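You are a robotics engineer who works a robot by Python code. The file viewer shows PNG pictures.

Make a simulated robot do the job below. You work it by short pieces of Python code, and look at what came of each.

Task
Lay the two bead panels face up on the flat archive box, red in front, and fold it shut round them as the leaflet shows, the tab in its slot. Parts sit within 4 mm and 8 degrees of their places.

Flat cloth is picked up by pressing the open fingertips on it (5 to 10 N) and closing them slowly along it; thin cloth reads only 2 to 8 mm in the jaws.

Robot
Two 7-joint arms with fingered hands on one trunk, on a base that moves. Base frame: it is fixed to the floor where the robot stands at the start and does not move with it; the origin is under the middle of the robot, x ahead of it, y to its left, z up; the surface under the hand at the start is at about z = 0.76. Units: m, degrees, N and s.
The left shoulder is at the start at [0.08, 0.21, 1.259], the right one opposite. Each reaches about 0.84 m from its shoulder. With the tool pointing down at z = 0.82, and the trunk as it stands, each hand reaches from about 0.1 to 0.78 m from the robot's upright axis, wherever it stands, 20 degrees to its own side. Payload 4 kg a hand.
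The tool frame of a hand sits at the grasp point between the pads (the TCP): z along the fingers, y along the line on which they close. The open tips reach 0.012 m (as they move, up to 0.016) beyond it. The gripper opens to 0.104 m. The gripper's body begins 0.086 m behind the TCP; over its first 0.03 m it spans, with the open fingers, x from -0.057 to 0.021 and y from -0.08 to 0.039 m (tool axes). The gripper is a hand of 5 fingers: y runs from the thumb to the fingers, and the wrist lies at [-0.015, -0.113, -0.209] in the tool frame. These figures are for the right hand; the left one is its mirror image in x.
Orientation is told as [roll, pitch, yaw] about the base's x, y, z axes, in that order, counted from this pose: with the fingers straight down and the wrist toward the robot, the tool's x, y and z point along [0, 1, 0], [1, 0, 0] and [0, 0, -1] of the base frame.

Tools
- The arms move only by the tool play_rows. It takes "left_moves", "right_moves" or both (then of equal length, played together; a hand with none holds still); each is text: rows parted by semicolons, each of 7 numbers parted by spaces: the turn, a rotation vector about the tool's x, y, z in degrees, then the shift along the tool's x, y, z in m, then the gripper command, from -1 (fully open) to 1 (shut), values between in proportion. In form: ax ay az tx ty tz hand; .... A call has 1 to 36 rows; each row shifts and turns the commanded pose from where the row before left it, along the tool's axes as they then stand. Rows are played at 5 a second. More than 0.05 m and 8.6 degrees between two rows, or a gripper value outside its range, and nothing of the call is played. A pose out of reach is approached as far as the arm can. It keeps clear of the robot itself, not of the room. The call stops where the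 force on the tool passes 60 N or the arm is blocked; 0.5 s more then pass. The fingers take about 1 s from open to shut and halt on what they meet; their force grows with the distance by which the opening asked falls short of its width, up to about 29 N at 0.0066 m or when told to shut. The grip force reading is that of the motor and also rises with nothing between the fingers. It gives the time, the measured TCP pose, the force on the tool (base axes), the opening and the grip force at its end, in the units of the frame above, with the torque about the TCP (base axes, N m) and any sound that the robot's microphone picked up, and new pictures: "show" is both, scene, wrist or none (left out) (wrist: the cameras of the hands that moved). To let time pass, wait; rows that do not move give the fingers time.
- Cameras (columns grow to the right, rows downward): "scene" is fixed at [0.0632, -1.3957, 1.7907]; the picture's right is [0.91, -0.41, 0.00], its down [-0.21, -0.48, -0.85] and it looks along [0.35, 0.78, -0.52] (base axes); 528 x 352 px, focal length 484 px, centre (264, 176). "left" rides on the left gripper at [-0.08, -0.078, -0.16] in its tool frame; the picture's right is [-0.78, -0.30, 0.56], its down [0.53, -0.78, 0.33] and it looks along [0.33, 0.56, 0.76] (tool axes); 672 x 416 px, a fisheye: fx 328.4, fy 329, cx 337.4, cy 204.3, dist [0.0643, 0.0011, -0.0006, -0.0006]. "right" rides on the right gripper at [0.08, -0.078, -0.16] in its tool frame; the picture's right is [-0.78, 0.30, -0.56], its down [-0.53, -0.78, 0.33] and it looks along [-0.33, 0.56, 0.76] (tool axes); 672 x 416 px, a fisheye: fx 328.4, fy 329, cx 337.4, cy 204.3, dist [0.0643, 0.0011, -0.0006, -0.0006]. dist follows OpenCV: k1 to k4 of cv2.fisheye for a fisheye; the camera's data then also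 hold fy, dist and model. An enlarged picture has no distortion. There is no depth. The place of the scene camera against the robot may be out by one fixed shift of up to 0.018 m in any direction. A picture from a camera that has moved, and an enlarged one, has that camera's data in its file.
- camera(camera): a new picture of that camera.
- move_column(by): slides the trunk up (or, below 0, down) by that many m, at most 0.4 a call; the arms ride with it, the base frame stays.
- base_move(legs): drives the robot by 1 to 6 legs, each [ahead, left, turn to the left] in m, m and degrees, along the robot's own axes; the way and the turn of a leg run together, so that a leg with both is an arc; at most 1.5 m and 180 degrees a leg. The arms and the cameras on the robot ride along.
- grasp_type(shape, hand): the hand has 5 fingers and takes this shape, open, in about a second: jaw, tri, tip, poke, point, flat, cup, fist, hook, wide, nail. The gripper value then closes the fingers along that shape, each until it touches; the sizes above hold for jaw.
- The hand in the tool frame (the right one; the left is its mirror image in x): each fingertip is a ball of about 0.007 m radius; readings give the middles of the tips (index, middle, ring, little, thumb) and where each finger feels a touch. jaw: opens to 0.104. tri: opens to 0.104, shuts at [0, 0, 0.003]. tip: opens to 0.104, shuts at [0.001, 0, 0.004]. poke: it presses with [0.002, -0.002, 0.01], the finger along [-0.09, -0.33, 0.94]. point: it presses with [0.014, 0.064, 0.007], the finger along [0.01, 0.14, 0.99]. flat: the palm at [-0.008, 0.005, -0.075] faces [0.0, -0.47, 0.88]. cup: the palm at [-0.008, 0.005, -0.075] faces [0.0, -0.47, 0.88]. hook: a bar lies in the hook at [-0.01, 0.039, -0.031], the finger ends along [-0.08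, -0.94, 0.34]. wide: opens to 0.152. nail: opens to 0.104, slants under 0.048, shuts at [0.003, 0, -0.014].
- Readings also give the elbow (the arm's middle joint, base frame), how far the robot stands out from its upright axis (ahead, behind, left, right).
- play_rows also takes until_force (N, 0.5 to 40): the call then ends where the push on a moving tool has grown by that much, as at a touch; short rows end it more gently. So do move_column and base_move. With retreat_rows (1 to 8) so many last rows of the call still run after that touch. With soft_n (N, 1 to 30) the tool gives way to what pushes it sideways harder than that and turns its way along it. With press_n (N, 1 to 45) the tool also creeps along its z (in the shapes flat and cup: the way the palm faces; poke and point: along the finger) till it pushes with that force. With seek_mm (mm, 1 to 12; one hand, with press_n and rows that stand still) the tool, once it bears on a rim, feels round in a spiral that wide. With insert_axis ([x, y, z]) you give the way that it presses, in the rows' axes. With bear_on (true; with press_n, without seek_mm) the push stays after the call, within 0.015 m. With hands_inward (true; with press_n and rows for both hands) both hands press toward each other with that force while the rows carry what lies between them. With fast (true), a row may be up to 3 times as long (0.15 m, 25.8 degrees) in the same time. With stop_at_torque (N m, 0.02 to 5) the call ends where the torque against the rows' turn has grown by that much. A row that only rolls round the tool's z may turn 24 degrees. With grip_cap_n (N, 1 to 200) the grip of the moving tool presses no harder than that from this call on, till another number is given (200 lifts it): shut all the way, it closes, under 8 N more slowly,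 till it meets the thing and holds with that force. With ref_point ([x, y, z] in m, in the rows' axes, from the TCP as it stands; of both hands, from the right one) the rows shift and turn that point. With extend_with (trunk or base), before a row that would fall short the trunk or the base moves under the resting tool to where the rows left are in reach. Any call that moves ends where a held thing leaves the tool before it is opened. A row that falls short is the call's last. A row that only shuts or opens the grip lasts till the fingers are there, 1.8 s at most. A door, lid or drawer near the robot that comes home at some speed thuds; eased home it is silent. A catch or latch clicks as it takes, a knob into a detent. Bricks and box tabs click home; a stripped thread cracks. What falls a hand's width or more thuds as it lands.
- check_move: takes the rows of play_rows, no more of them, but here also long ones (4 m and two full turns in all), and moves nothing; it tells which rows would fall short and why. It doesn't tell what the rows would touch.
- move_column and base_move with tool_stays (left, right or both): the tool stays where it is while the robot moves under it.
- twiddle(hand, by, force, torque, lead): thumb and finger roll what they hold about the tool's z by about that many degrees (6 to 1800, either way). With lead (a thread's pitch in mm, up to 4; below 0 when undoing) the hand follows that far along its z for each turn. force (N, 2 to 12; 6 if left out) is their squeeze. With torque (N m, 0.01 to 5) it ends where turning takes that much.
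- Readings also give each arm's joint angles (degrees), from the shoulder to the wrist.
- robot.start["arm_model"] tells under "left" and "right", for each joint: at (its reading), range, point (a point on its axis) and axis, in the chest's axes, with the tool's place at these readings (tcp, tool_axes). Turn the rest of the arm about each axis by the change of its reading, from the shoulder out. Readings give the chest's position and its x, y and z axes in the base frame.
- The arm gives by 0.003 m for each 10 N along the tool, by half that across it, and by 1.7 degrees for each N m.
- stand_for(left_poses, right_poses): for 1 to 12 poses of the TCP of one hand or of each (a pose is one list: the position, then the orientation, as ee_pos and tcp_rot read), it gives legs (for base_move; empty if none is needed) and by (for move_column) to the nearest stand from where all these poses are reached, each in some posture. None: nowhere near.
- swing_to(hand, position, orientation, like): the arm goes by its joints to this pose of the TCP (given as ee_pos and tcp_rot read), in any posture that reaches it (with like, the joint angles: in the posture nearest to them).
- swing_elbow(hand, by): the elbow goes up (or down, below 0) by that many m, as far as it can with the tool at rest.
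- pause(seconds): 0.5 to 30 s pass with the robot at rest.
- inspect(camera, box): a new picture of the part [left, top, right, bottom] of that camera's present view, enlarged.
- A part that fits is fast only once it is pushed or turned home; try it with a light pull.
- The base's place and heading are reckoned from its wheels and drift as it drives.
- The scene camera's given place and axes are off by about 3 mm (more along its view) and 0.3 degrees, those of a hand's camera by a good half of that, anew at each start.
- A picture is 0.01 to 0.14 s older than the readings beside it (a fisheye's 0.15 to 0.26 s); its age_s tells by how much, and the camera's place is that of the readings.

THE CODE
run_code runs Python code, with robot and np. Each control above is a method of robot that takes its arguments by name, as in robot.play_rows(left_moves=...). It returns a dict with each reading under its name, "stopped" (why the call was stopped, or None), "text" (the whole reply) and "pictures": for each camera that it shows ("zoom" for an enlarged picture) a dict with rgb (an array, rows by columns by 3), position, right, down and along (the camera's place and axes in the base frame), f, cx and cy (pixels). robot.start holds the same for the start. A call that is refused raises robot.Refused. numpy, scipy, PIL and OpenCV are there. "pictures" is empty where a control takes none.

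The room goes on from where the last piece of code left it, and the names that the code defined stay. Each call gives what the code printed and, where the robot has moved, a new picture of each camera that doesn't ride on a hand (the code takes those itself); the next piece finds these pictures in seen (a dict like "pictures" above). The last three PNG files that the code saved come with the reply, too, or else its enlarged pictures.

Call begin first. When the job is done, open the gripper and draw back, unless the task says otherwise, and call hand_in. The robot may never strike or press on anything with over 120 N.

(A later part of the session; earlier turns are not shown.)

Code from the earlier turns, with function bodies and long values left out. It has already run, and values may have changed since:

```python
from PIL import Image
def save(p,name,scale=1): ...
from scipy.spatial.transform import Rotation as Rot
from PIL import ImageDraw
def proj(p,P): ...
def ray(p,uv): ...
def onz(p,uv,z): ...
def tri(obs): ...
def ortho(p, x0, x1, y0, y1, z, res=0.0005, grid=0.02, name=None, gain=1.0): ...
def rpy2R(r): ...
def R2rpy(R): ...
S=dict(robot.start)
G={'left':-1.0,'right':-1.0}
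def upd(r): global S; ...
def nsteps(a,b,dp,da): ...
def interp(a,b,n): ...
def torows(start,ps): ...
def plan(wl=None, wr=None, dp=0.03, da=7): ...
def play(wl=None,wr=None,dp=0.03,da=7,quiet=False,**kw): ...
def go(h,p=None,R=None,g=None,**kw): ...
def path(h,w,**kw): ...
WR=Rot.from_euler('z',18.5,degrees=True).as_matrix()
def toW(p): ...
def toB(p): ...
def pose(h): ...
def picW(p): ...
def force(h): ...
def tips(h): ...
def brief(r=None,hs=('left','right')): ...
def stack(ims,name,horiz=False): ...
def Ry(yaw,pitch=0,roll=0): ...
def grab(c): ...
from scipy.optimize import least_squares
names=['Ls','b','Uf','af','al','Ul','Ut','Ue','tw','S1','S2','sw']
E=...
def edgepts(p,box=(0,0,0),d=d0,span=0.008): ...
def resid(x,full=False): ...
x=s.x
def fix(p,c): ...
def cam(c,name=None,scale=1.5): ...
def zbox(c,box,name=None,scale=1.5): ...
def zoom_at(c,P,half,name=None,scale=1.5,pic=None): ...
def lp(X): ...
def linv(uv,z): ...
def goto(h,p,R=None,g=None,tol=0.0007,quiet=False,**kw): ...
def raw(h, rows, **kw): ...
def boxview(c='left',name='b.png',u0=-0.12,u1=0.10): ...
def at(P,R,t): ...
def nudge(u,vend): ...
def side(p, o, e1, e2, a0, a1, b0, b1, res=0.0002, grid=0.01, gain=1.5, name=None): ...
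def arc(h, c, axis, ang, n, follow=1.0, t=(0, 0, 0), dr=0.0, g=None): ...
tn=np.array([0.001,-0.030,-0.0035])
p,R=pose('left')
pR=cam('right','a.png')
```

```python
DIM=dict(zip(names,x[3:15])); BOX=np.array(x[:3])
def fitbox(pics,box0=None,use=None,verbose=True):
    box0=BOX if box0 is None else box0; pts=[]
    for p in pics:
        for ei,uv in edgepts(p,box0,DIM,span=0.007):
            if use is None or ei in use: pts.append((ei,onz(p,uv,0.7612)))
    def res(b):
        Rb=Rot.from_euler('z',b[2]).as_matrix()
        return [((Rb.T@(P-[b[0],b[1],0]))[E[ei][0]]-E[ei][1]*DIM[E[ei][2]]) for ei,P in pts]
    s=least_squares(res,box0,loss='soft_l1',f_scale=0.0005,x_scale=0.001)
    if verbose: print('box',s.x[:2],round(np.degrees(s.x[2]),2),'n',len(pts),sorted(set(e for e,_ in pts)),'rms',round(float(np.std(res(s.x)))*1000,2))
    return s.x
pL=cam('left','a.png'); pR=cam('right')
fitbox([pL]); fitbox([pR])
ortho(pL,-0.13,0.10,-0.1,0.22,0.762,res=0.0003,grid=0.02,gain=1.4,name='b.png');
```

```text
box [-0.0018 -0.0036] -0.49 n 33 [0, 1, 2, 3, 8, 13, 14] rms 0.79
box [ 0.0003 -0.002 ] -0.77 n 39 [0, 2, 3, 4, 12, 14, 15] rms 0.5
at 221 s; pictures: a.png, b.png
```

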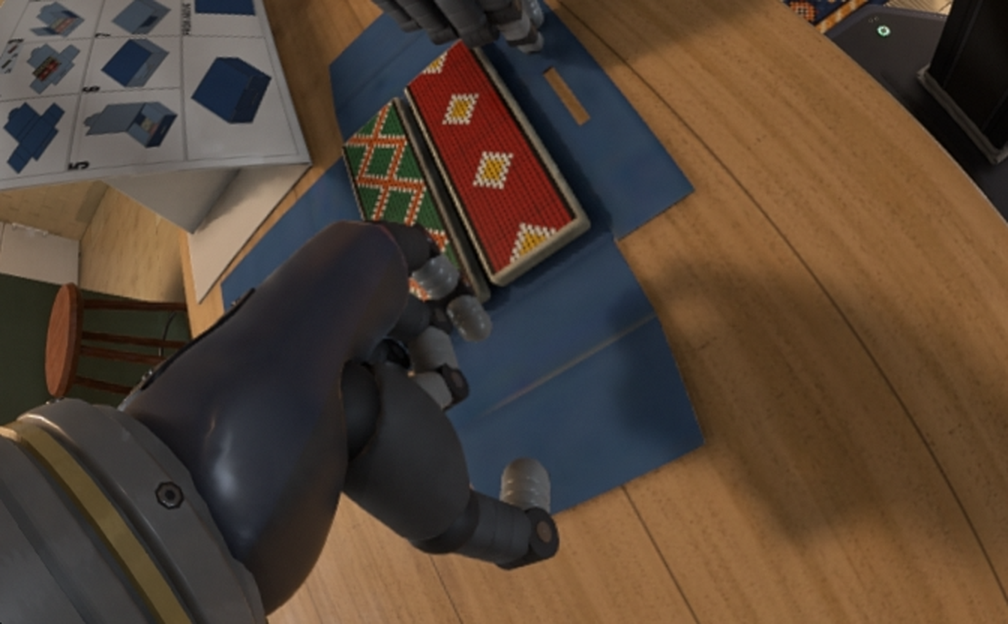

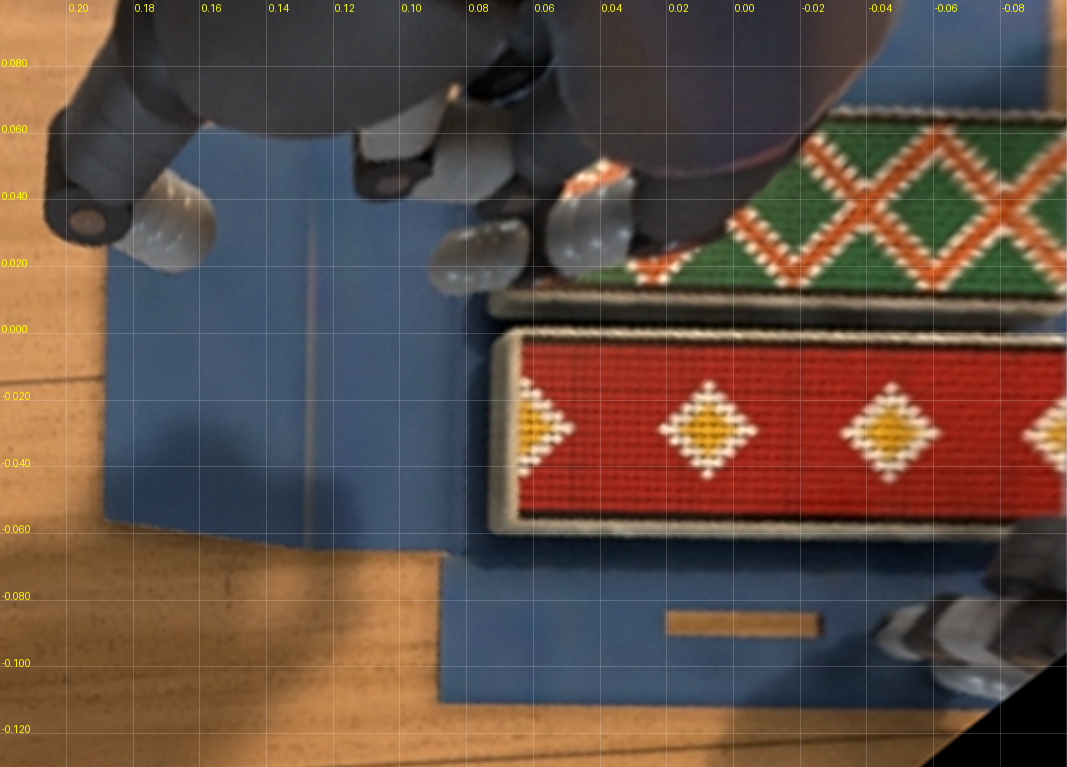

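```python
r=raw('right',[((0,0,0),0.85)]*8,press_n=10,bear_on=True)
RL=Ry(-90,pitch=-8)
gl=-0.08
goto('left',[-0.035,0.168,0.785],RL,g=gl)
r=raw('left',[((0,0,-0.0015),gl)]*24,until_force=1.5)
print(S['left_fingertips'],tips('left')[[0,4]])
r=raw('left',[((0,0,0),gl)]*5,press_n=6)
for i in range(5):
    r=raw('left',[((0,-0.001,0),gl)]*3+[((0,0,0),gl)]*2,press_n=6); print(tips('left')[4])
    if force('left')[1]>4: break
pR=cam('right'); z=zoom_at('right',tips('left')[4],0.035,'c.png',pic=pR)
```

```text
right p [-0.0926 -0.0504  0.7763] rpy [-0.3 -9.9 65.3] F [ 0.4 -1.2  9.4] M [-0.09  0.08  0.01] w 0.0075 g 0.1 J [44.7, 75.3, -132.6, 95.2, 70.9, -4.1, -5.3]
   > left_mean force: [0.02, 0.29, -0.01]
   > right_mean force: [0.18, -1.7, 9.79]
   > right_still pressing with: 10
   > right_touch: [-, -, -, -, [0.004, -0.015, 0.0118]]
left p [-0.0343  0.1697  0.7865] rpy [  0.   -8.1 -89.7] F [-0.1 -0.6  0.6] M [-0.    0.02  0.01] w 0.0556 g 0.1 J [43.4, 34.2, -52.9, 68.7, 71.6, -87.1, -85.9]
   > right_still pressing with: 10
   > right_touch: [-, -, -, -, [0.0034, -0.0148, 0.0115]]
left p [-0.0343  0.1665  0.7655] rpy [  0.   -8.  -89.8] F [-0.8 -0.4  1.3] M [ 0.04 -0.01  0.02] w 0.0556 g 0.0 J [42.0, 33.6, -52.7, 64.8, 71.3, -84.7, -89.0]
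   > left_touch: [-, -, -, -, [0.0027, -0.0327, -0.0002]]
   > right_still pressing with: 10
   > right_touch: [-, -, -, -, [0.003, -0.015, 0.0112]]
   > stopped in row 16 (left hand): the force on the tool changed by as much as was asked; the commanded pose now lies on the row's line, as far along as the tool got
[[0.0001, 0.0351, -0.0083], [0.0093, -0.0037, -0.0473], [0.0253, -0.0074, -0.0558], [0.0372, -0.0082, -0.061], [-0.0003, -0.0366, -0.0087]] [[-0.0341  0.1329  0.7786]
 [-0.0348  0.204   0.769 ]]
left p [-0.0344  0.1664  0.7655] rpy [  0.2  -7.8 -89.7] F [-0.3  0.2  6.5] M [ 0.22 -0.02  0.03] w 0.0555 g 0.0 J [41.9, 33.6, -52.7, 65.0, 71.0, -84.6, -88.8]
   > left_mean force: [-1.15, 0.34, 5.47]
   > left_touch: [-, -, -, -, [0.0026, -0.0328, -0.0001]]
   > right_mean force: [1.18, -1.97, 10.41]
   > right_still pressing with: 10
   > right_touch: [-, -, -, -, [0.0032, -0.0144, 0.0121]]
left p [-0.0341  0.166   0.7657] rpy [  0.2  -7.7 -89.7] F [-0.8  2.   6. ] M [ 0.19 -0.02  0.05] w 0.0556 g 0.0 J [41.8, 33.4, -52.7, 65.3, 70.8, -84.4, -88.5]
   > left_mean force: [-1.59, 1.56, 5.63]
   > left_touch: [-, -, -, -, [0.0035, -0.0344, -0.0001]]
   > right_mean force: [1.31, -1.63, 10.19]
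   > right_still pressing with: 10
   > right_touch: [-, -, -, -, [0.0023, -0.0147, 0.0115]]
[-0.0346  0.2039  0.77  ]
left p [-0.0333  0.1631  0.7649] rpy [  0.2  -7.7 -89.7] F [0.4 2.  4.1] M [ 0.16 -0.    0.01] w 0.0557 g 0.1 J [41.4, 33.4, -52.7, 65.3, 70.8, -84.1, -88.2]
   > left_mean force: [-0.66, 1.94, 5.67]
   > left_touch: [-, -, -, -, [0.0031, -0.0339, 0.0008]]
   > right_mean force: [1.13, -1.77, 9.62]
   > right_still pressing with: 10
   > right_touch: [-, -, -, -, [0.0028, -0.0146, 0.0119]]
[-0.0334  0.1996  0.7697]
left p [-0.0318  0.1596  0.7642] rpy [  0.2  -7.8 -89.7] F [-0.9  1.8  5.4] M [ 0.16 -0.01  0.03] w 0.0555 g 0.1 J [41.0, 33.3, -52.7, 65.2, 70.7, -83.8, -88.0]
   > left_mean force: [-0.75, 1.85, 5.47]
   > left_touch: [-, -, -, -, [0.0046, -0.0323, 0.0001]]
   > right_mean force: [1.54, -1.58, 10.09]
   > right_still pressing with: 10
   > right_touch: [-, -, -, -, [0.0028, -0.0147, 0.0123]]
[-0.031   0.1951  0.7686]
left p [-0.0338  0.156   0.7639] rpy [  0.2  -7.8 -89.7] F [-0.5  1.9  5.5] M [ 0.16 -0.06 -0.02] w 0.0555 g 0.1 J [40.7, 33.1, -52.8, 65.4, 70.6, -83.5, -87.7]
   > left_mean force: [-0.93, 1.29, 4.81]
   > left_touch: [-, -, -, -, [0.0048, -0.0323, 0.0002]]
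   > right_mean force: [1.58, -1.46, 8.61]
   > right_still pressing with: 10
   > right_touch: [-, -, -, -, [0.0042, -0.015, 0.0119]]
[-0.0328  0.1925  0.77  ]
left p [-0.0323  0.1553  0.7646] rpy [  0.3  -7.6 -89.7] F [-0.2  5.1  5.6] M [ 0.24 -0.02  0.03] w 0.0555 g 0.2 J [40.5, 33.1, -52.8, 65.7, 70.4, -83.3, -87.2]
   > left_mean force: [-1.57, 4.01, 5.74]
   > left_touch: [-, -, -, -, [0.0044, -0.0338, 0.0003]]
   > right_mean force: [1.24, -2.14, 9.33]
   > right_still pressing with: 10
   > right_touch: [-, -, -, -, [0.0037, -0.0149, 0.0126]]
[-0.0318  0.1931  0.7688]
at 238 s; pictures: scene, c.png
```

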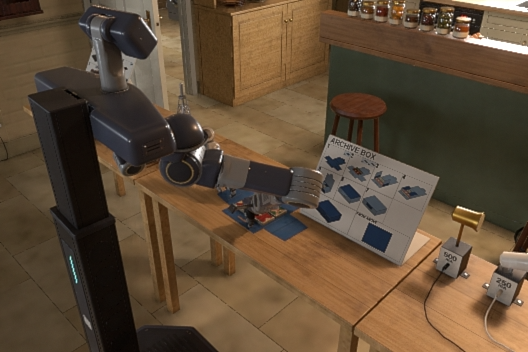

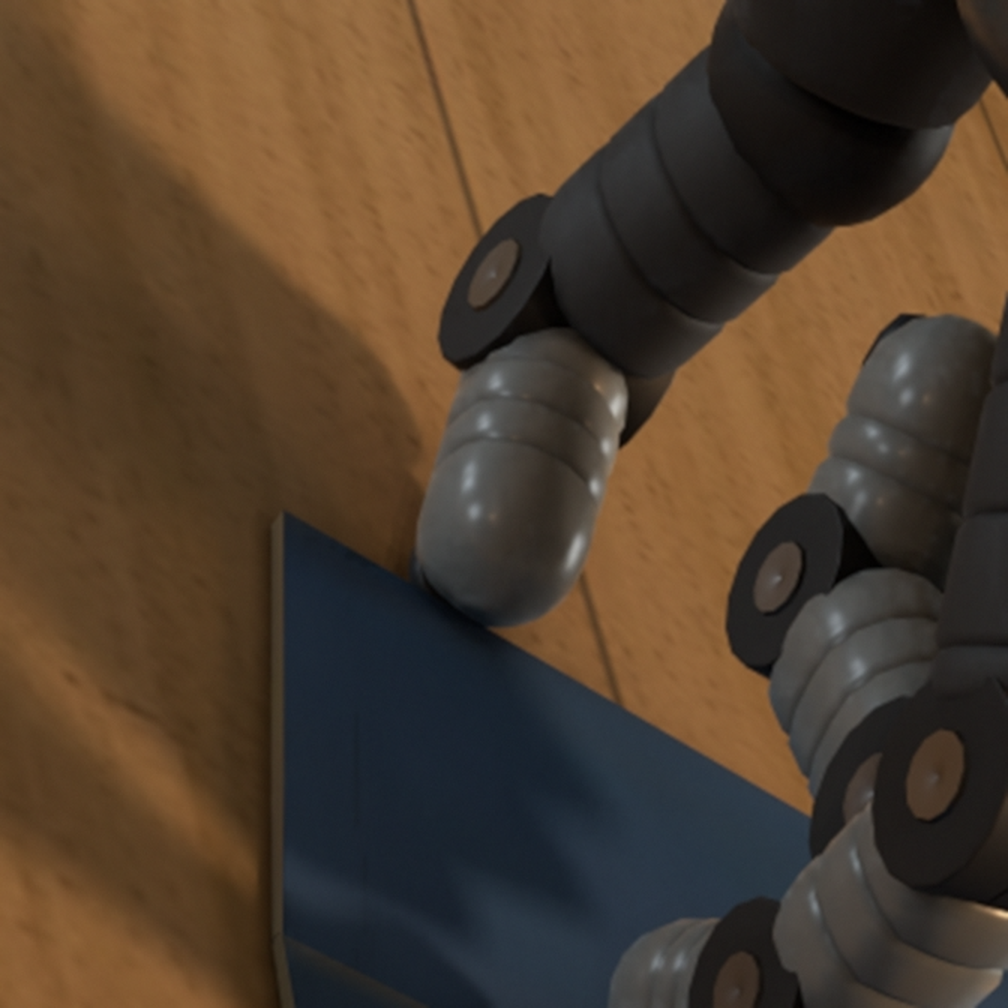

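```python
def rawq(h,rows,**kw):
    p,R=pose(h); t=[]
    for row in rows:
        d,g=row[0],row[1]; v=R.T@np.array(d,float); rv=R.T@np.array(row[2],float) if len(row)>2 else np.zeros(3)
        t.append('%.4f %.4f %.4f %.5f %.5f %.5f %.3f'%(*rv,*v,g)); G[h]=g
        R=R@Rot.from_rotvec(np.radians(rv)).as_matrix()
    return upd(robot.play_rows(**{h+'_moves':'; '.join(t)},**kw))
def mforce(r,h): return WR.T@np.array(r[h+'_mean force'])
def edge_lift(h,out,L,a0,a1,step=4,Ft=3.5,gain=0.0004):
    # out: unit vector from the crease to the free edge as it lies flat
    out=np.array(out,float); up=np.array([0,0,1.]); corr=0; a=a0; g=G[h]
    while a<a1-1e-6:
        e0=out*np.cos(np.radians(a))+up*np.sin(np.radians(a)); a+=step
        e1=out*np.cos(np.radians(a))+up*np.sin(np.radians(a))
        d=L*(e1-e0)+corr*e1
        r=rawq(h,[(d/2,g),(d/2,g)]+[((0,0,0),g)]*3)
        F=mforce(r,h); fa=F@e1; tt=-out*np.sin(np.radians(a))+up*np.cos(np.radians(a))
        print(a,'axial %.1f trans %.1f'%(fa,F@tt),'corr %.1f'%(corr*1000),pose(h)[0],r.get(h+'_touch'))
        corr=float(np.clip((fa-Ft)*gain,-0.0012,0.0012))
        if r['stopped'] or (fa<0.5 and not r.get(h+'_touch')): break
    return a
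r=rawq('left',[((0,-0.0003,0.001),gl),((0,0,0.001),gl)]+[((0,0,0),gl)]*3); print(mforce(r,'left'),pose('left')[0])
a=edge_lift('left',[0,1,0],0.06,0,20)
pR=cam('right'); z=zoom_at('right',[-0.04,0.15,0.78],0.06,'c.png',pic=pR)
```

```text
[0.2048 4.9298 2.09  ] [-0.0325  0.1546  0.7649]
4 axial 5.0 trans -0.3 corr 0.0 [-0.0332  0.1544  0.7676] [None, None, None, None, [0.004, -0.0347, -0.0003]]
8 axial 4.6 trans -0.5 corr 0.6 [-0.0341  0.1542  0.7722] [None, None, None, None, [0.004, -0.0337, 0.0004]]
12 axial 5.1 trans -1.0 corr 0.4 [-0.035   0.1526  0.7779] [None, None, None, None, [0.0032, -0.0337, 0.0004]]
16 axial 4.3 trans -0.9 corr 0.6 [-0.032   0.1526  0.7809] [None, None, None, None, [0.004, -0.0331, 0.0002]]
20 axial 3.6 trans -1.0 corr 0.3 [-0.0327  0.1517  0.7868] [None, None, None, None, [0.0046, -0.0333, -0.0004]]
at 246 s; pictures: scene, c.png
```

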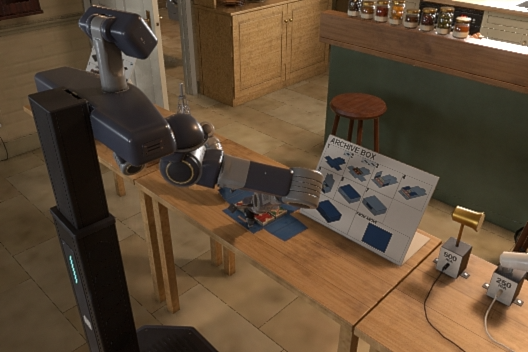

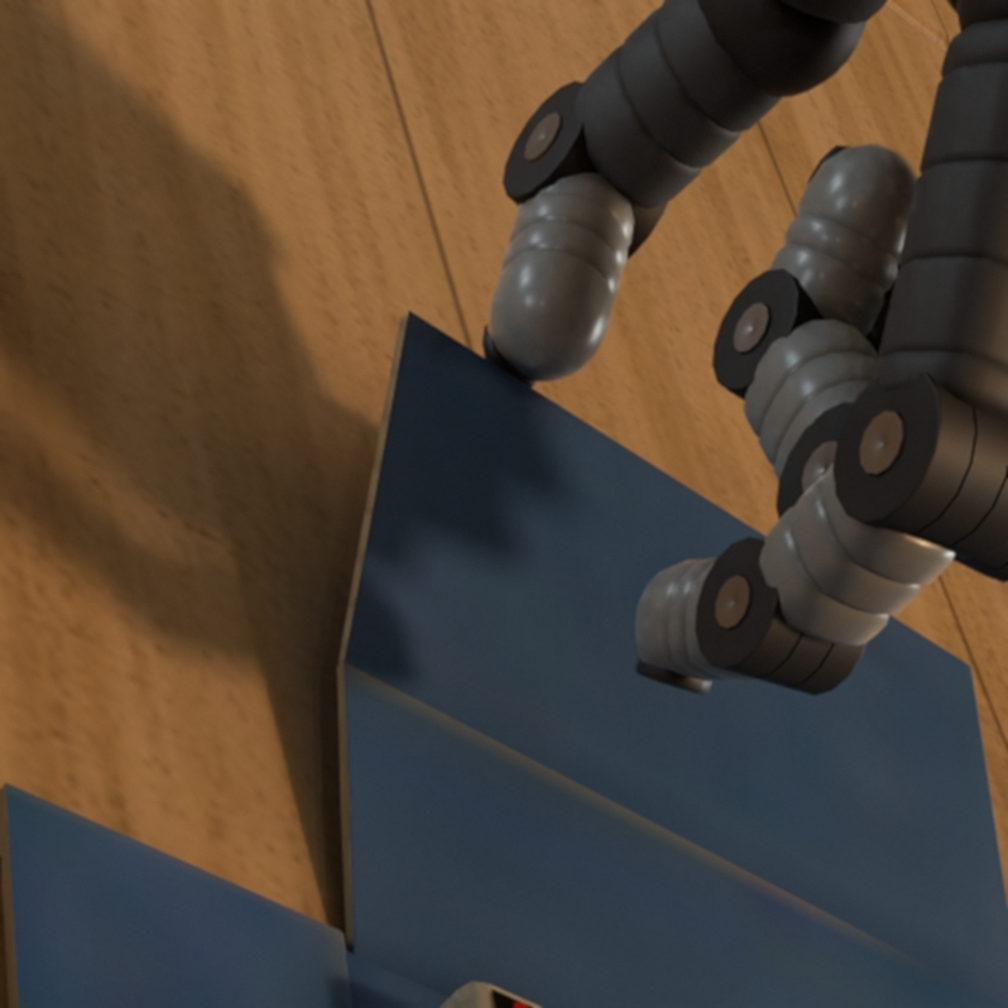

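```python
a=edge_lift('left',[0,1,0],0.06,20,48,Ft=4.0)
pR=cam('right'); z=zoom_at('right',[-0.04,0.14,0.79],0.07,'c.png',pic=pR)
```

```text
24 axial 3.4 trans -1.4 corr 0.0 [-0.0332  0.1513  0.7898] [None, None, None, None, [0.0036, -0.0342, -0.0006]]
28 axial 4.7 trans -1.6 corr -0.2 [-0.0335  0.1499  0.7928] [None, None, None, None, [0.004, -0.0338, 0.0011]]
32 axial 5.4 trans -1.9 corr 0.3 [-0.0332  0.147   0.7988] [None, None, None, None, [0.0043, -0.0336, -0.0001]]
36 axial 5.8 trans -1.9 corr 0.6 [-0.0334  0.1459  0.8017] [None, None, None, None, [0.0046, -0.034, 0.0009]]
40 axial 5.1 trans -2.4 corr 0.7 [-0.0331  0.1445  0.8057] [None, None, None, None, [0.0047, -0.033, 0.0003]]
44 axial 5.2 trans -2.3 corr 0.5 [-0.0327  0.1415  0.8095] [None, None, None, None, [0.0043, -0.0328, 0.0006]]
48 axial 4.6 trans -1.9 corr 0.5 [-0.0335  0.1372  0.8121] [None, None, None, None, [0.0039, -0.0323, 0.0]]
at 255 s; pictures: scene, c.png
```

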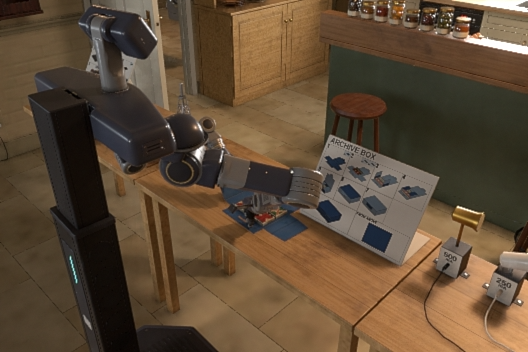

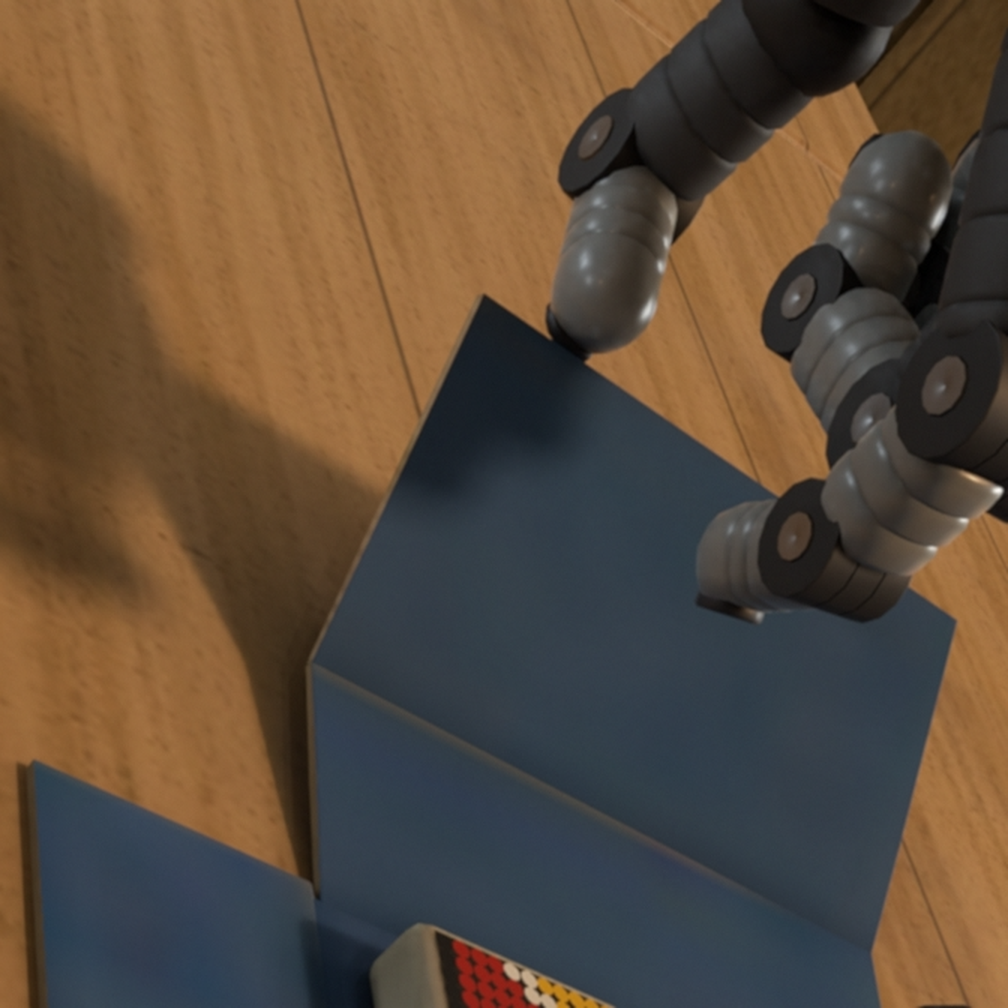

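```python
A=side(z,[-0.062,0,0],[0,-1,0],[0,0,1],-0.20,-0.06,0.75,0.85,res=0.0002,gain=1.6)
d=np.array([0,np.cos(np.radians(30)),np.sin(np.radians(30))])
r=rawq('left',[((0,0.0015,-0.0005),gl)]*8+[((0,0.003,0.001),gl)]*5+[((0,0,0),gl)]*5); brief(r,['left'])
pR=cam('right'); z=zoom_at('right',[-0.04,0.14,0.79],0.07,'c.png',pic=pR)
B=side(z,[-0.062,0,0],[0,-1,0],[0,0,1],-0.20,-0.06,0.75,0.85,res=0.0002,gain=1.6)
stack([A,B],'b.png',True)
```

```text
left p [-0.0332  0.1625  0.813 ] rpy [ -0.1  -8.1 -89.8] F [-0.3  0.1  0. ] M [0.03 0.01 0.03] w 0.055 g 0.1 J [41.9, 35.1, -50.6, 72.2, 71.3, -89.6, -81.9]
   > left_mean force: [-0.2, 0.12, 0.06]
   > right_mean force: [0.47, -2.53, 10.07]
   > right_still pressing with: 10
   > right_touch: [-, -, -, -, [0.0038, -0.0149, 0.0116]]
at 259 s; pictures: scene, c.png, b.png
```

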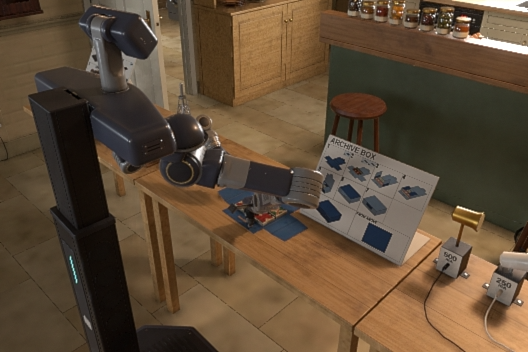

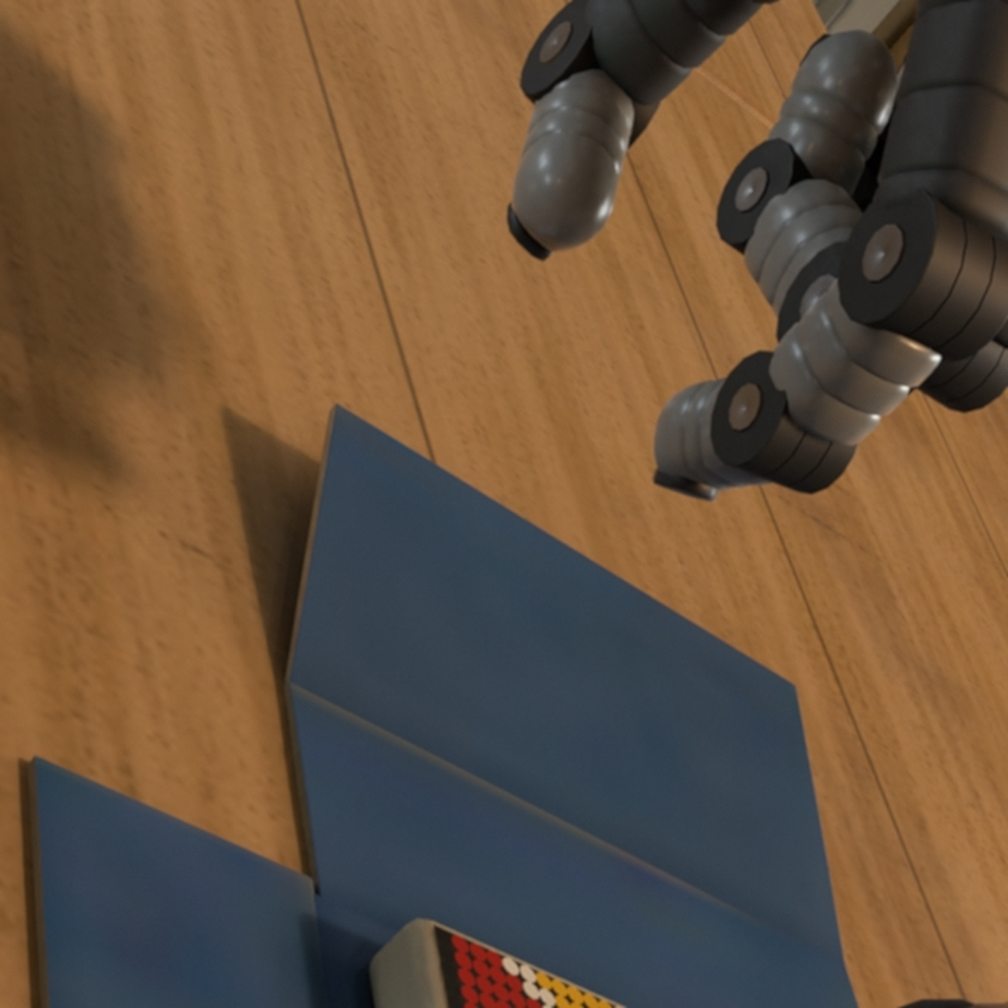

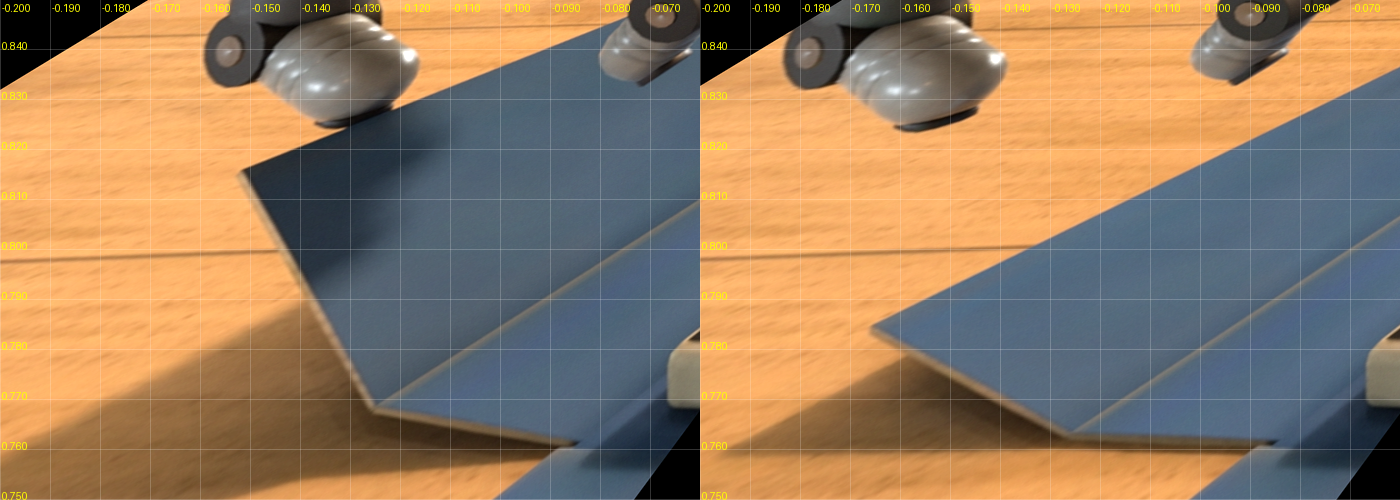

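```python
tt=np.array(S['left_fingertips'][4]); R=Ry(-90,pitch=-8)
goto('left',at([0.02,0.205,0.81],R,tt),R,quiet=True)
goto('left',at([0.02,0.203,0.7705],R,tt),R)
go('left',at([0.02,0.176,0.7705],R,tt),R,dp=0.004)
pR=cam('right'); z=zoom_at('right',[-0.02,0.14,0.79],0.07,'a.png',pic=pR)
r=path('left',arc('left',[0,0.085,0.762],[1,0,0],55,14,follow=0.0,t=tt,dr=-0.003)+[(None,None)]*2)
print(tips('left')[4])
pR=cam('right','b.png'); z=zoom_at('right',[-0.03,0.11,0.81],0.08,'c.png',pic=pR)
```

```text
left p [0.0184 0.1663 0.7655] rpy [  0.2  -8.  -90. ] F [ 0.1 -0.6 -0.2] M [ 0.01 -0.   -0.02] w 0.055 g 0.1 J [31.3, 42.8, -48.3, 49.4, 76.3, -81.7, -93.1]
   > right_still pressing with: 10
   > right_touch: [-, -, -, -, [0.0035, -0.0157, 0.0117]]
left p [0.02   0.1392 0.7652] rpy [  0.3  -7.9 -90.1] F [-0.3  1.   1.8] M [ 0.02 -0.03 -0.04] w 0.0557 g 0.0 J [28.2, 42.2, -48.1, 50.3, 75.7, -79.5, -90.4]
   > left_touch: [-, -, -, -, [0.0028, -0.0353, -0.0044]]
   > right_still pressing with: 10
   > right_touch: [-, -, -, -, [0.0023, -0.0152, 0.0122]]
left p [0.0201 0.0932 0.8331] rpy [  0.   -7.7 -89.9] F [0.  0.9 0.8] M [-0.    0.02  0.04] w 0.0556 g 0.0 J [25.9, 44.7, -48.9, 61.7, 75.2, -81.8, -75.7]
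   > left_mean force: [-0.83, 0.97, 0.1]
   > left_touch: [-, -, -, -, [-0.0007, -0.0291, -0.0103]]
   > right_mean force: [0.28, -1.25, 9.43]
   > right_still pressing with: 10
   > right_touch: [-, -, -, -, [0.0028, -0.0148, 0.0119]]
[0.02   0.1298 0.8371]
at 269 s; pictures: scene, a.png, b.png, c.png
```

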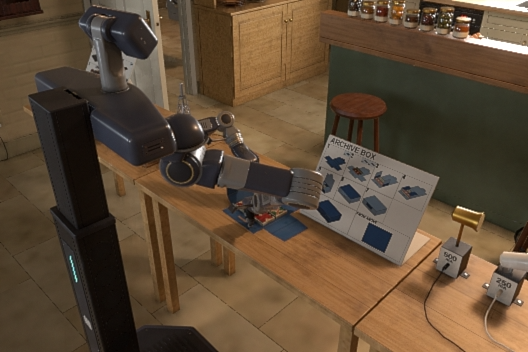

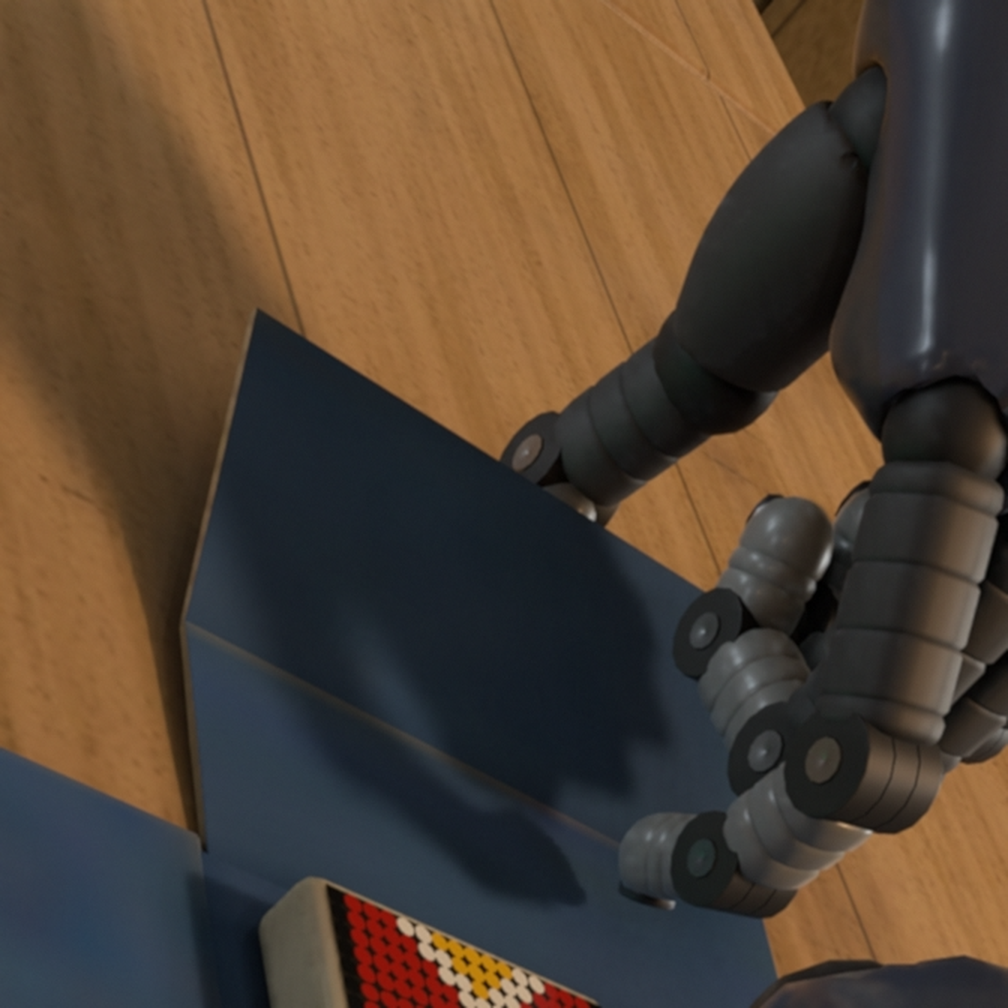

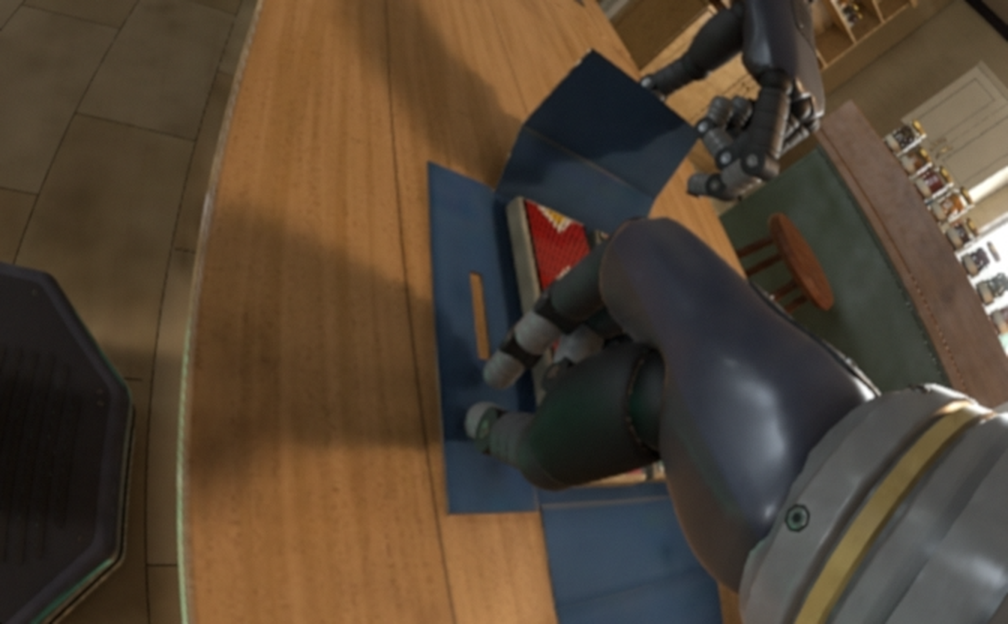

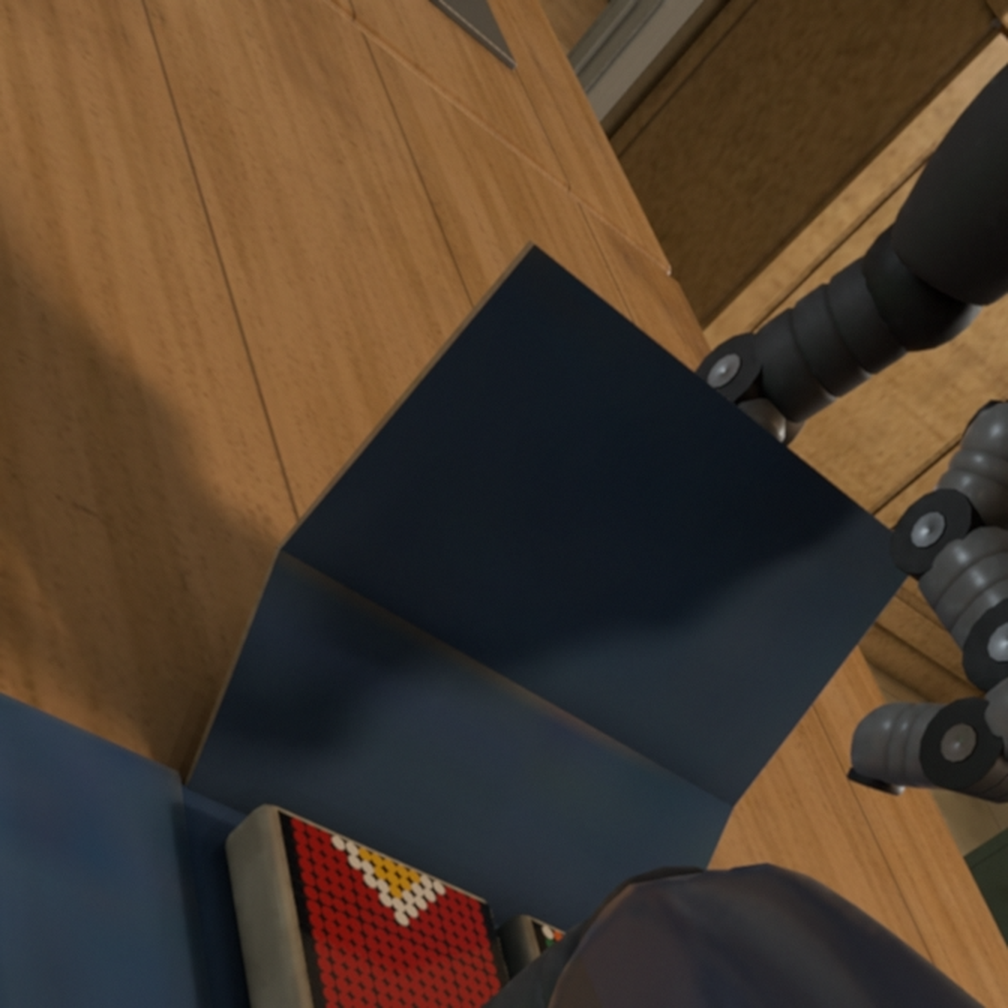

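```python
ANG=dict(Lw=0.,Lf=0.,Rw=0.,Rf=0.,F=0.,B=0.,Lid=0.,Tf=0.,T=0.)
ZH=0.7615
def model(a=None,box=None):
    a={**ANG,**(a or {})}; box=BOX if box is None else box; P={}; ed=[]
    def chain(h,out,lat,segs,pre):
        out=np.array(out,float); lat=np.array(lat,float); c=out*h+[0,0,ZH]; th=0
        for nm,L,w0,w1 in segs:
            th+=np.radians(a[nm]); c2=c+L*(out*np.cos(th)+np.array([0,0,1])*np.sin(th))
            for s,t in ((1,pre[0]),(-1,pre[1])):
                P[nm+'0'+t]=c+s*w0*lat; P[nm+'1'+t]=c2+s*w1*lat; ed.append((nm+'0'+t,nm+'1'+t))
            ed.append((nm+'0'+pre[0],nm+'0'+pre[1])); ed.append((nm+'1'+pre[0],nm+'1'+pre[1])); c=c2
    chain(0.0885,[0,1,0],[1,0,0],[('Lw',0.044,0.0647,0.0647),('Lf',0.0596,0.0647,0.0565)],'bf')
    chain(0.0885,[0,-1,0],[1,0,0],[('Rw',0.044,0.0647,0.0647),('Rf',0.0596,0.0647,0.0565)],'bf')
    chain(0.0657,[-1,0,0],[0,1,0],[('F',0.0445,0.091,0.091)],'lr')
    chain(0.0657,[1,0,0],[0,1,0],[('B',0.0468,0.088,0.088),('Lid',0.1347,0.088,0.088),('Tf',0.0259,0.0415,0.034),('T',0.0143,0.0205,0.017)],'lr')
    th=np.radians(a['F']); e=np.array([-np.cos(th),0,np.sin(th)])
    for k,L in (('S0',0.016),('S1',0.0228)):
        for s,t in ((1,'l'),(-1,'r')): P[k+t]=np.array([-0.0657,s*0.0235,ZH])+e*L
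    ed+=[('S0l','S0r'),('S1l','S1r'),('S0l','S1l'),('S0r','S1r')]
    Rb=Rot.from_euler('z',box[2]).as_matrix()
    return {k:Rb@v+[box[0],box[1],0] for k,v in P.items()},ed
def overlay(p,name,scale=1.5,a=None,box=None,gain=1.4):
    I=Image.fromarray(np.clip(p['rgb']*float(gain),0,255).astype(np.uint8)); I=I.resize((int(I.width*scale),int(I.height*scale)),Image.LANCZOS); D=ImageDraw.Draw(I,'RGBA')
    P,ed=model(a,box)
    for i,j in ed:
        X=P[i]+np.linspace(0,1,8)[:,None]*(P[j]-P[i])
        if ((X-p['position'])@p['along']).min()<0.02: continue
        D.line([tuple(q) for q in proj(p,X)*scale],fill=(255,255,0,150))
    if name: I.save(name)
    return I
def solve(obs,free,freebox=False,scale=1.5,commit=True):
    # obs: list of (picture,{point:(px,py)})
    global BOX
    def un(x): return dict(zip(free,x[:len(free)])),(x[len(free):]/1000 if freebox else BOX)
    def res(x):
        P,_=model(*un(x)); out=[]
        for p,d in obs:
            for k,uv in d.items(): out+=list(np.cross(P[k]-p['position'],ray(p,np.array(uv)/scale))*1000)
        if freebox: out+=list((x[len(free):]-BOX*1000)*[0.05,0.05,0.01])
        return out
    s=least_squares(res,np.r_[[ANG[k] for k in free],BOX*1000 if freebox else []])
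    a,b=un(s.x); print({k:round(float(v),1) for k,v in a.items()},'box',b[:2],round(float(np.degrees(b[2])),2),'res mm',np.linalg.norm(np.array(res(s.x))[:sum(len(d) for _,d in obs)*3].reshape(-1,3),axis=1).round(1))
    if commit: ANG.update(a); BOX=np.array(b)
BOX=fitbox([pR],use=[2,3,4,14,15]); ANG.update(Lw=50,Lf=30)
solve([(z,{'Lw0f':(188,784),'Lw1f':(281,550),'Lf1f':(531,243),'Lw1b':(735,806)})],['Lw','Lf'],True)
overlay(z,'a.png');
```

```text
box [-0.0002 -0.0053] -1.84 n 26 [2, 3, 4, 15] rms 0.29
{'Lw': 48.5, 'Lf': 24.8} box [ 0.0004 -0.0058] -2.21 res mm [0.5 0.6 0.1 0.2]
at 269 s; pictures: a.png
```

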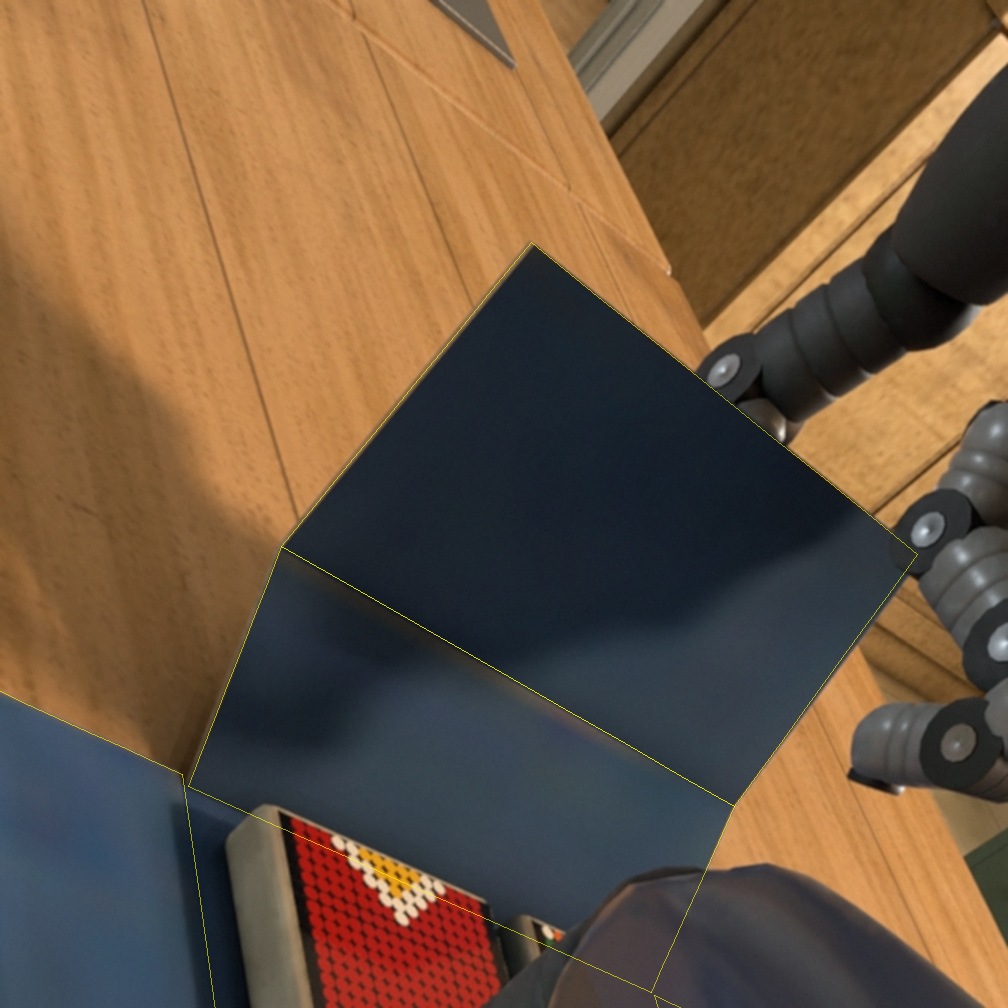

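```python
def baxis(v): return Rot.from_euler('z',BOX[2]).as_matrix()@np.array(v,float)
def bpt(v): return baxis(v)+[BOX[0],BOX[1],0]
r=path('left',arc('left',bpt([0,0.0885,ZH]),baxis([1,0,0]),52,14,follow=0.3,t=tt,dr=0.0)+[(None,None)]*2)
print(tips('left')[[0,4]])
pR=cam('right','b.png'); z=zoom_at('right',[-0.03,0.08,0.81],0.085,pic=pR); overlay(z,'c.png',a=dict(Lw=100));
```

```text
left p [0.0159 0.0197 0.8318] rpy [  0.4   8.  -89.9] F [0.4 0.7 0.4] M [ 0.01 -0.01 -0.05] w 0.0558 g 0.1 J [11.8, 51.3, -56.1, 61.8, 64.1, -77.8, -56.0]
   > left_mean force: [0.19, 0.33, 0.45]
   > left_touch: [-, -, -, -, [0.0014, -0.0298, -0.0051]]
   > right_mean force: [-0.04, -1.24, 9.82]
   > right_still pressing with: 10
   > right_touch: [-, -, -, -, [0.0042, -0.0149, 0.0121]]
[[ 0.016  -0.0162  0.8351]
 [ 0.0168  0.053   0.8457]]
at 272 s; pictures: scene, b.png, c.png
```

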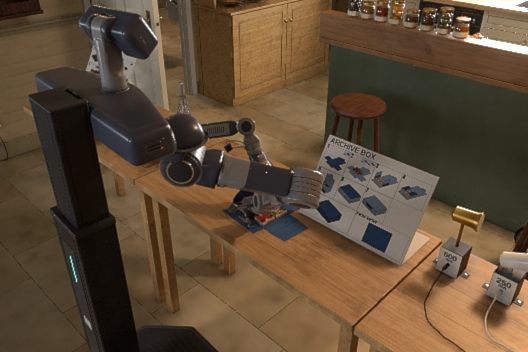

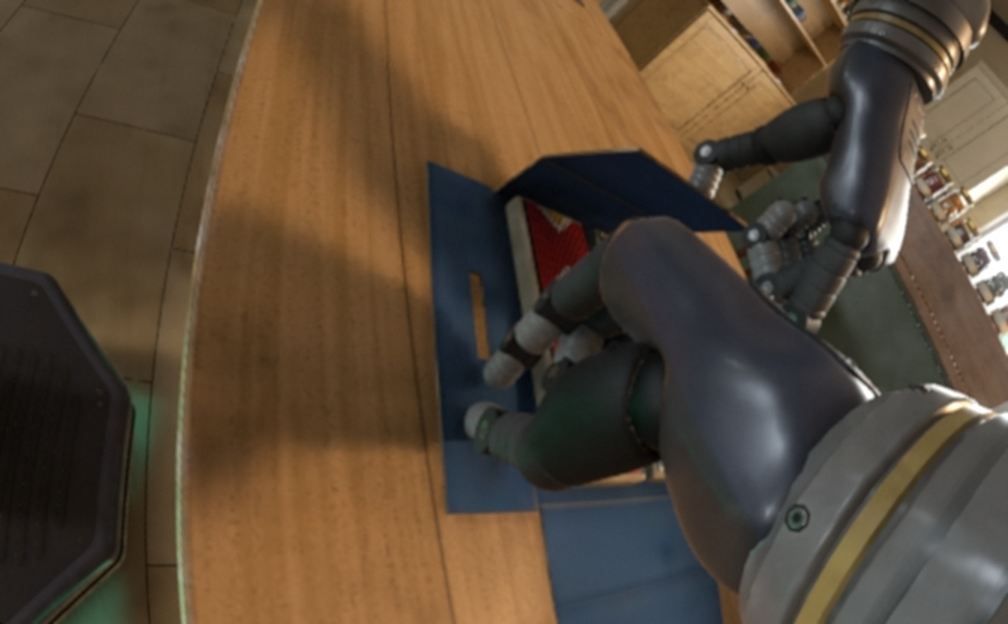

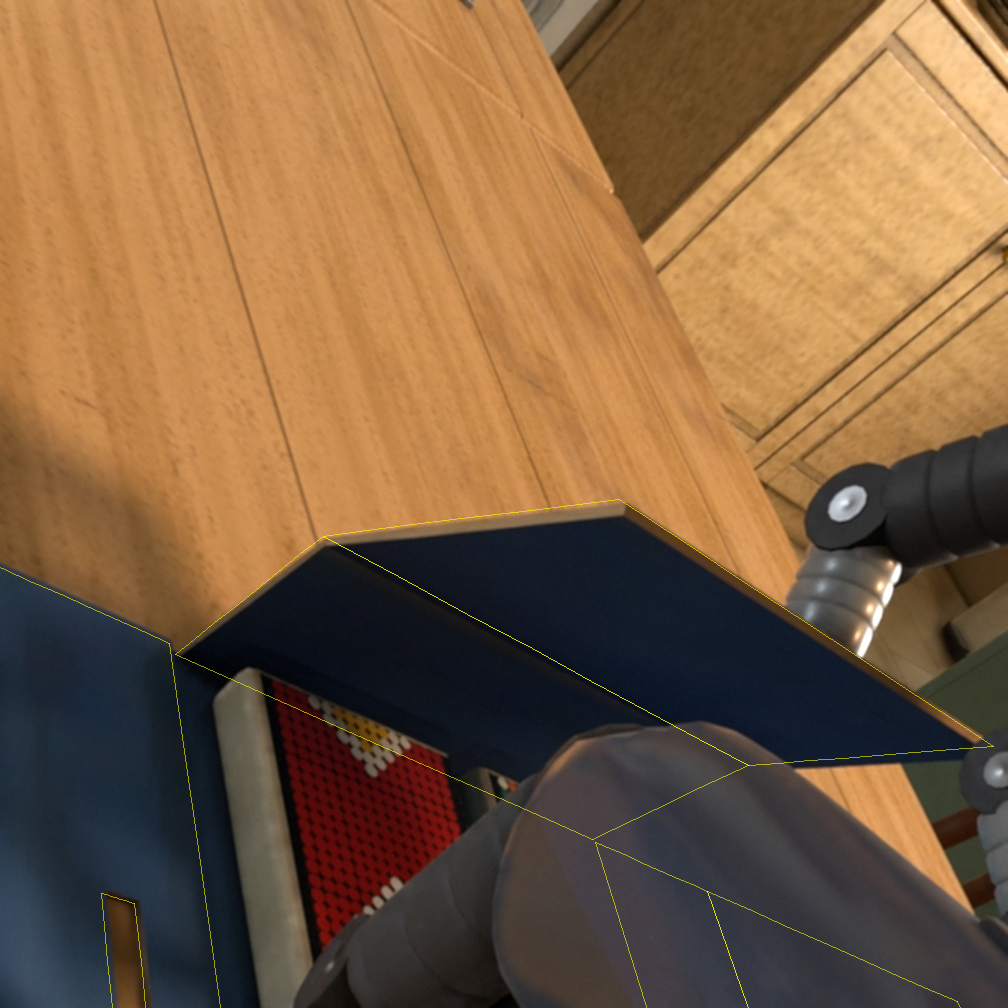

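```python
r=path('left',arc('left',bpt([0,0.0885,ZH]),baxis([1,0,0]),7,4,follow=0.3,t=tt)+[(None,None)]*3)
pR=cam('right'); z1=zoom_at('right',[-0.03,0.08,0.81],0.085,pic=pR); overlay(z1,'b.png',a=dict(Lw=108));
r=path('left',arc('left',bpt([0,0.0885,ZH]),baxis([1,0,0]),-36,12,follow=0.3,t=tt)+[(None,None)]*3)
robot.pause(seconds=1.5)
pR=cam('right'); z=zoom_at('right',[-0.03,0.08,0.81],0.085,pic=pR); overlay(z,'c.png',a=dict(Lw=88,Lf=18));
```

```text
left p [0.0169 0.008  0.8276] rpy [  0.5   9.8 -89.9] F [0.3 1.4 0.2] M [ 0.02 -0.02 -0.01] w 0.0561 g 0.1 J [9.0, 52.2, -56.6, 59.8, 62.9, -77.1, -54.4]
   > left_mean force: [-0.56, 0.71, -0.13]
   > left_touch: [-, -, -, -, [0.0004, -0.03, -0.0049]]
   > right_mean force: [-0.37, -1.06, 10.09]
   > right_still pressing with: 10
   > right_touch: [-, -, -, -, [0.0024, -0.0155, 0.0121]]
left p [0.0186 0.0618 0.8419] rpy [  0.2  -1.  -89.9] F [0.5 0.2 0.3] M [0.01 0.04 0.05] w 0.0559 g 0.1 J [20.8, 47.2, -51.5, 64.6, 69.7, -80.4, -66.0]
   > left_mean force: [-0.12, 0.03, -0.04]
   > right_mean force: [-0.21, -0.95, 9.67]
   > right_still pressing with: 10
   > right_touch: [-, -, -, -, [0.0039, -0.0155, 0.0119]]
at 278 s; pictures: scene, b.png, c.png
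```

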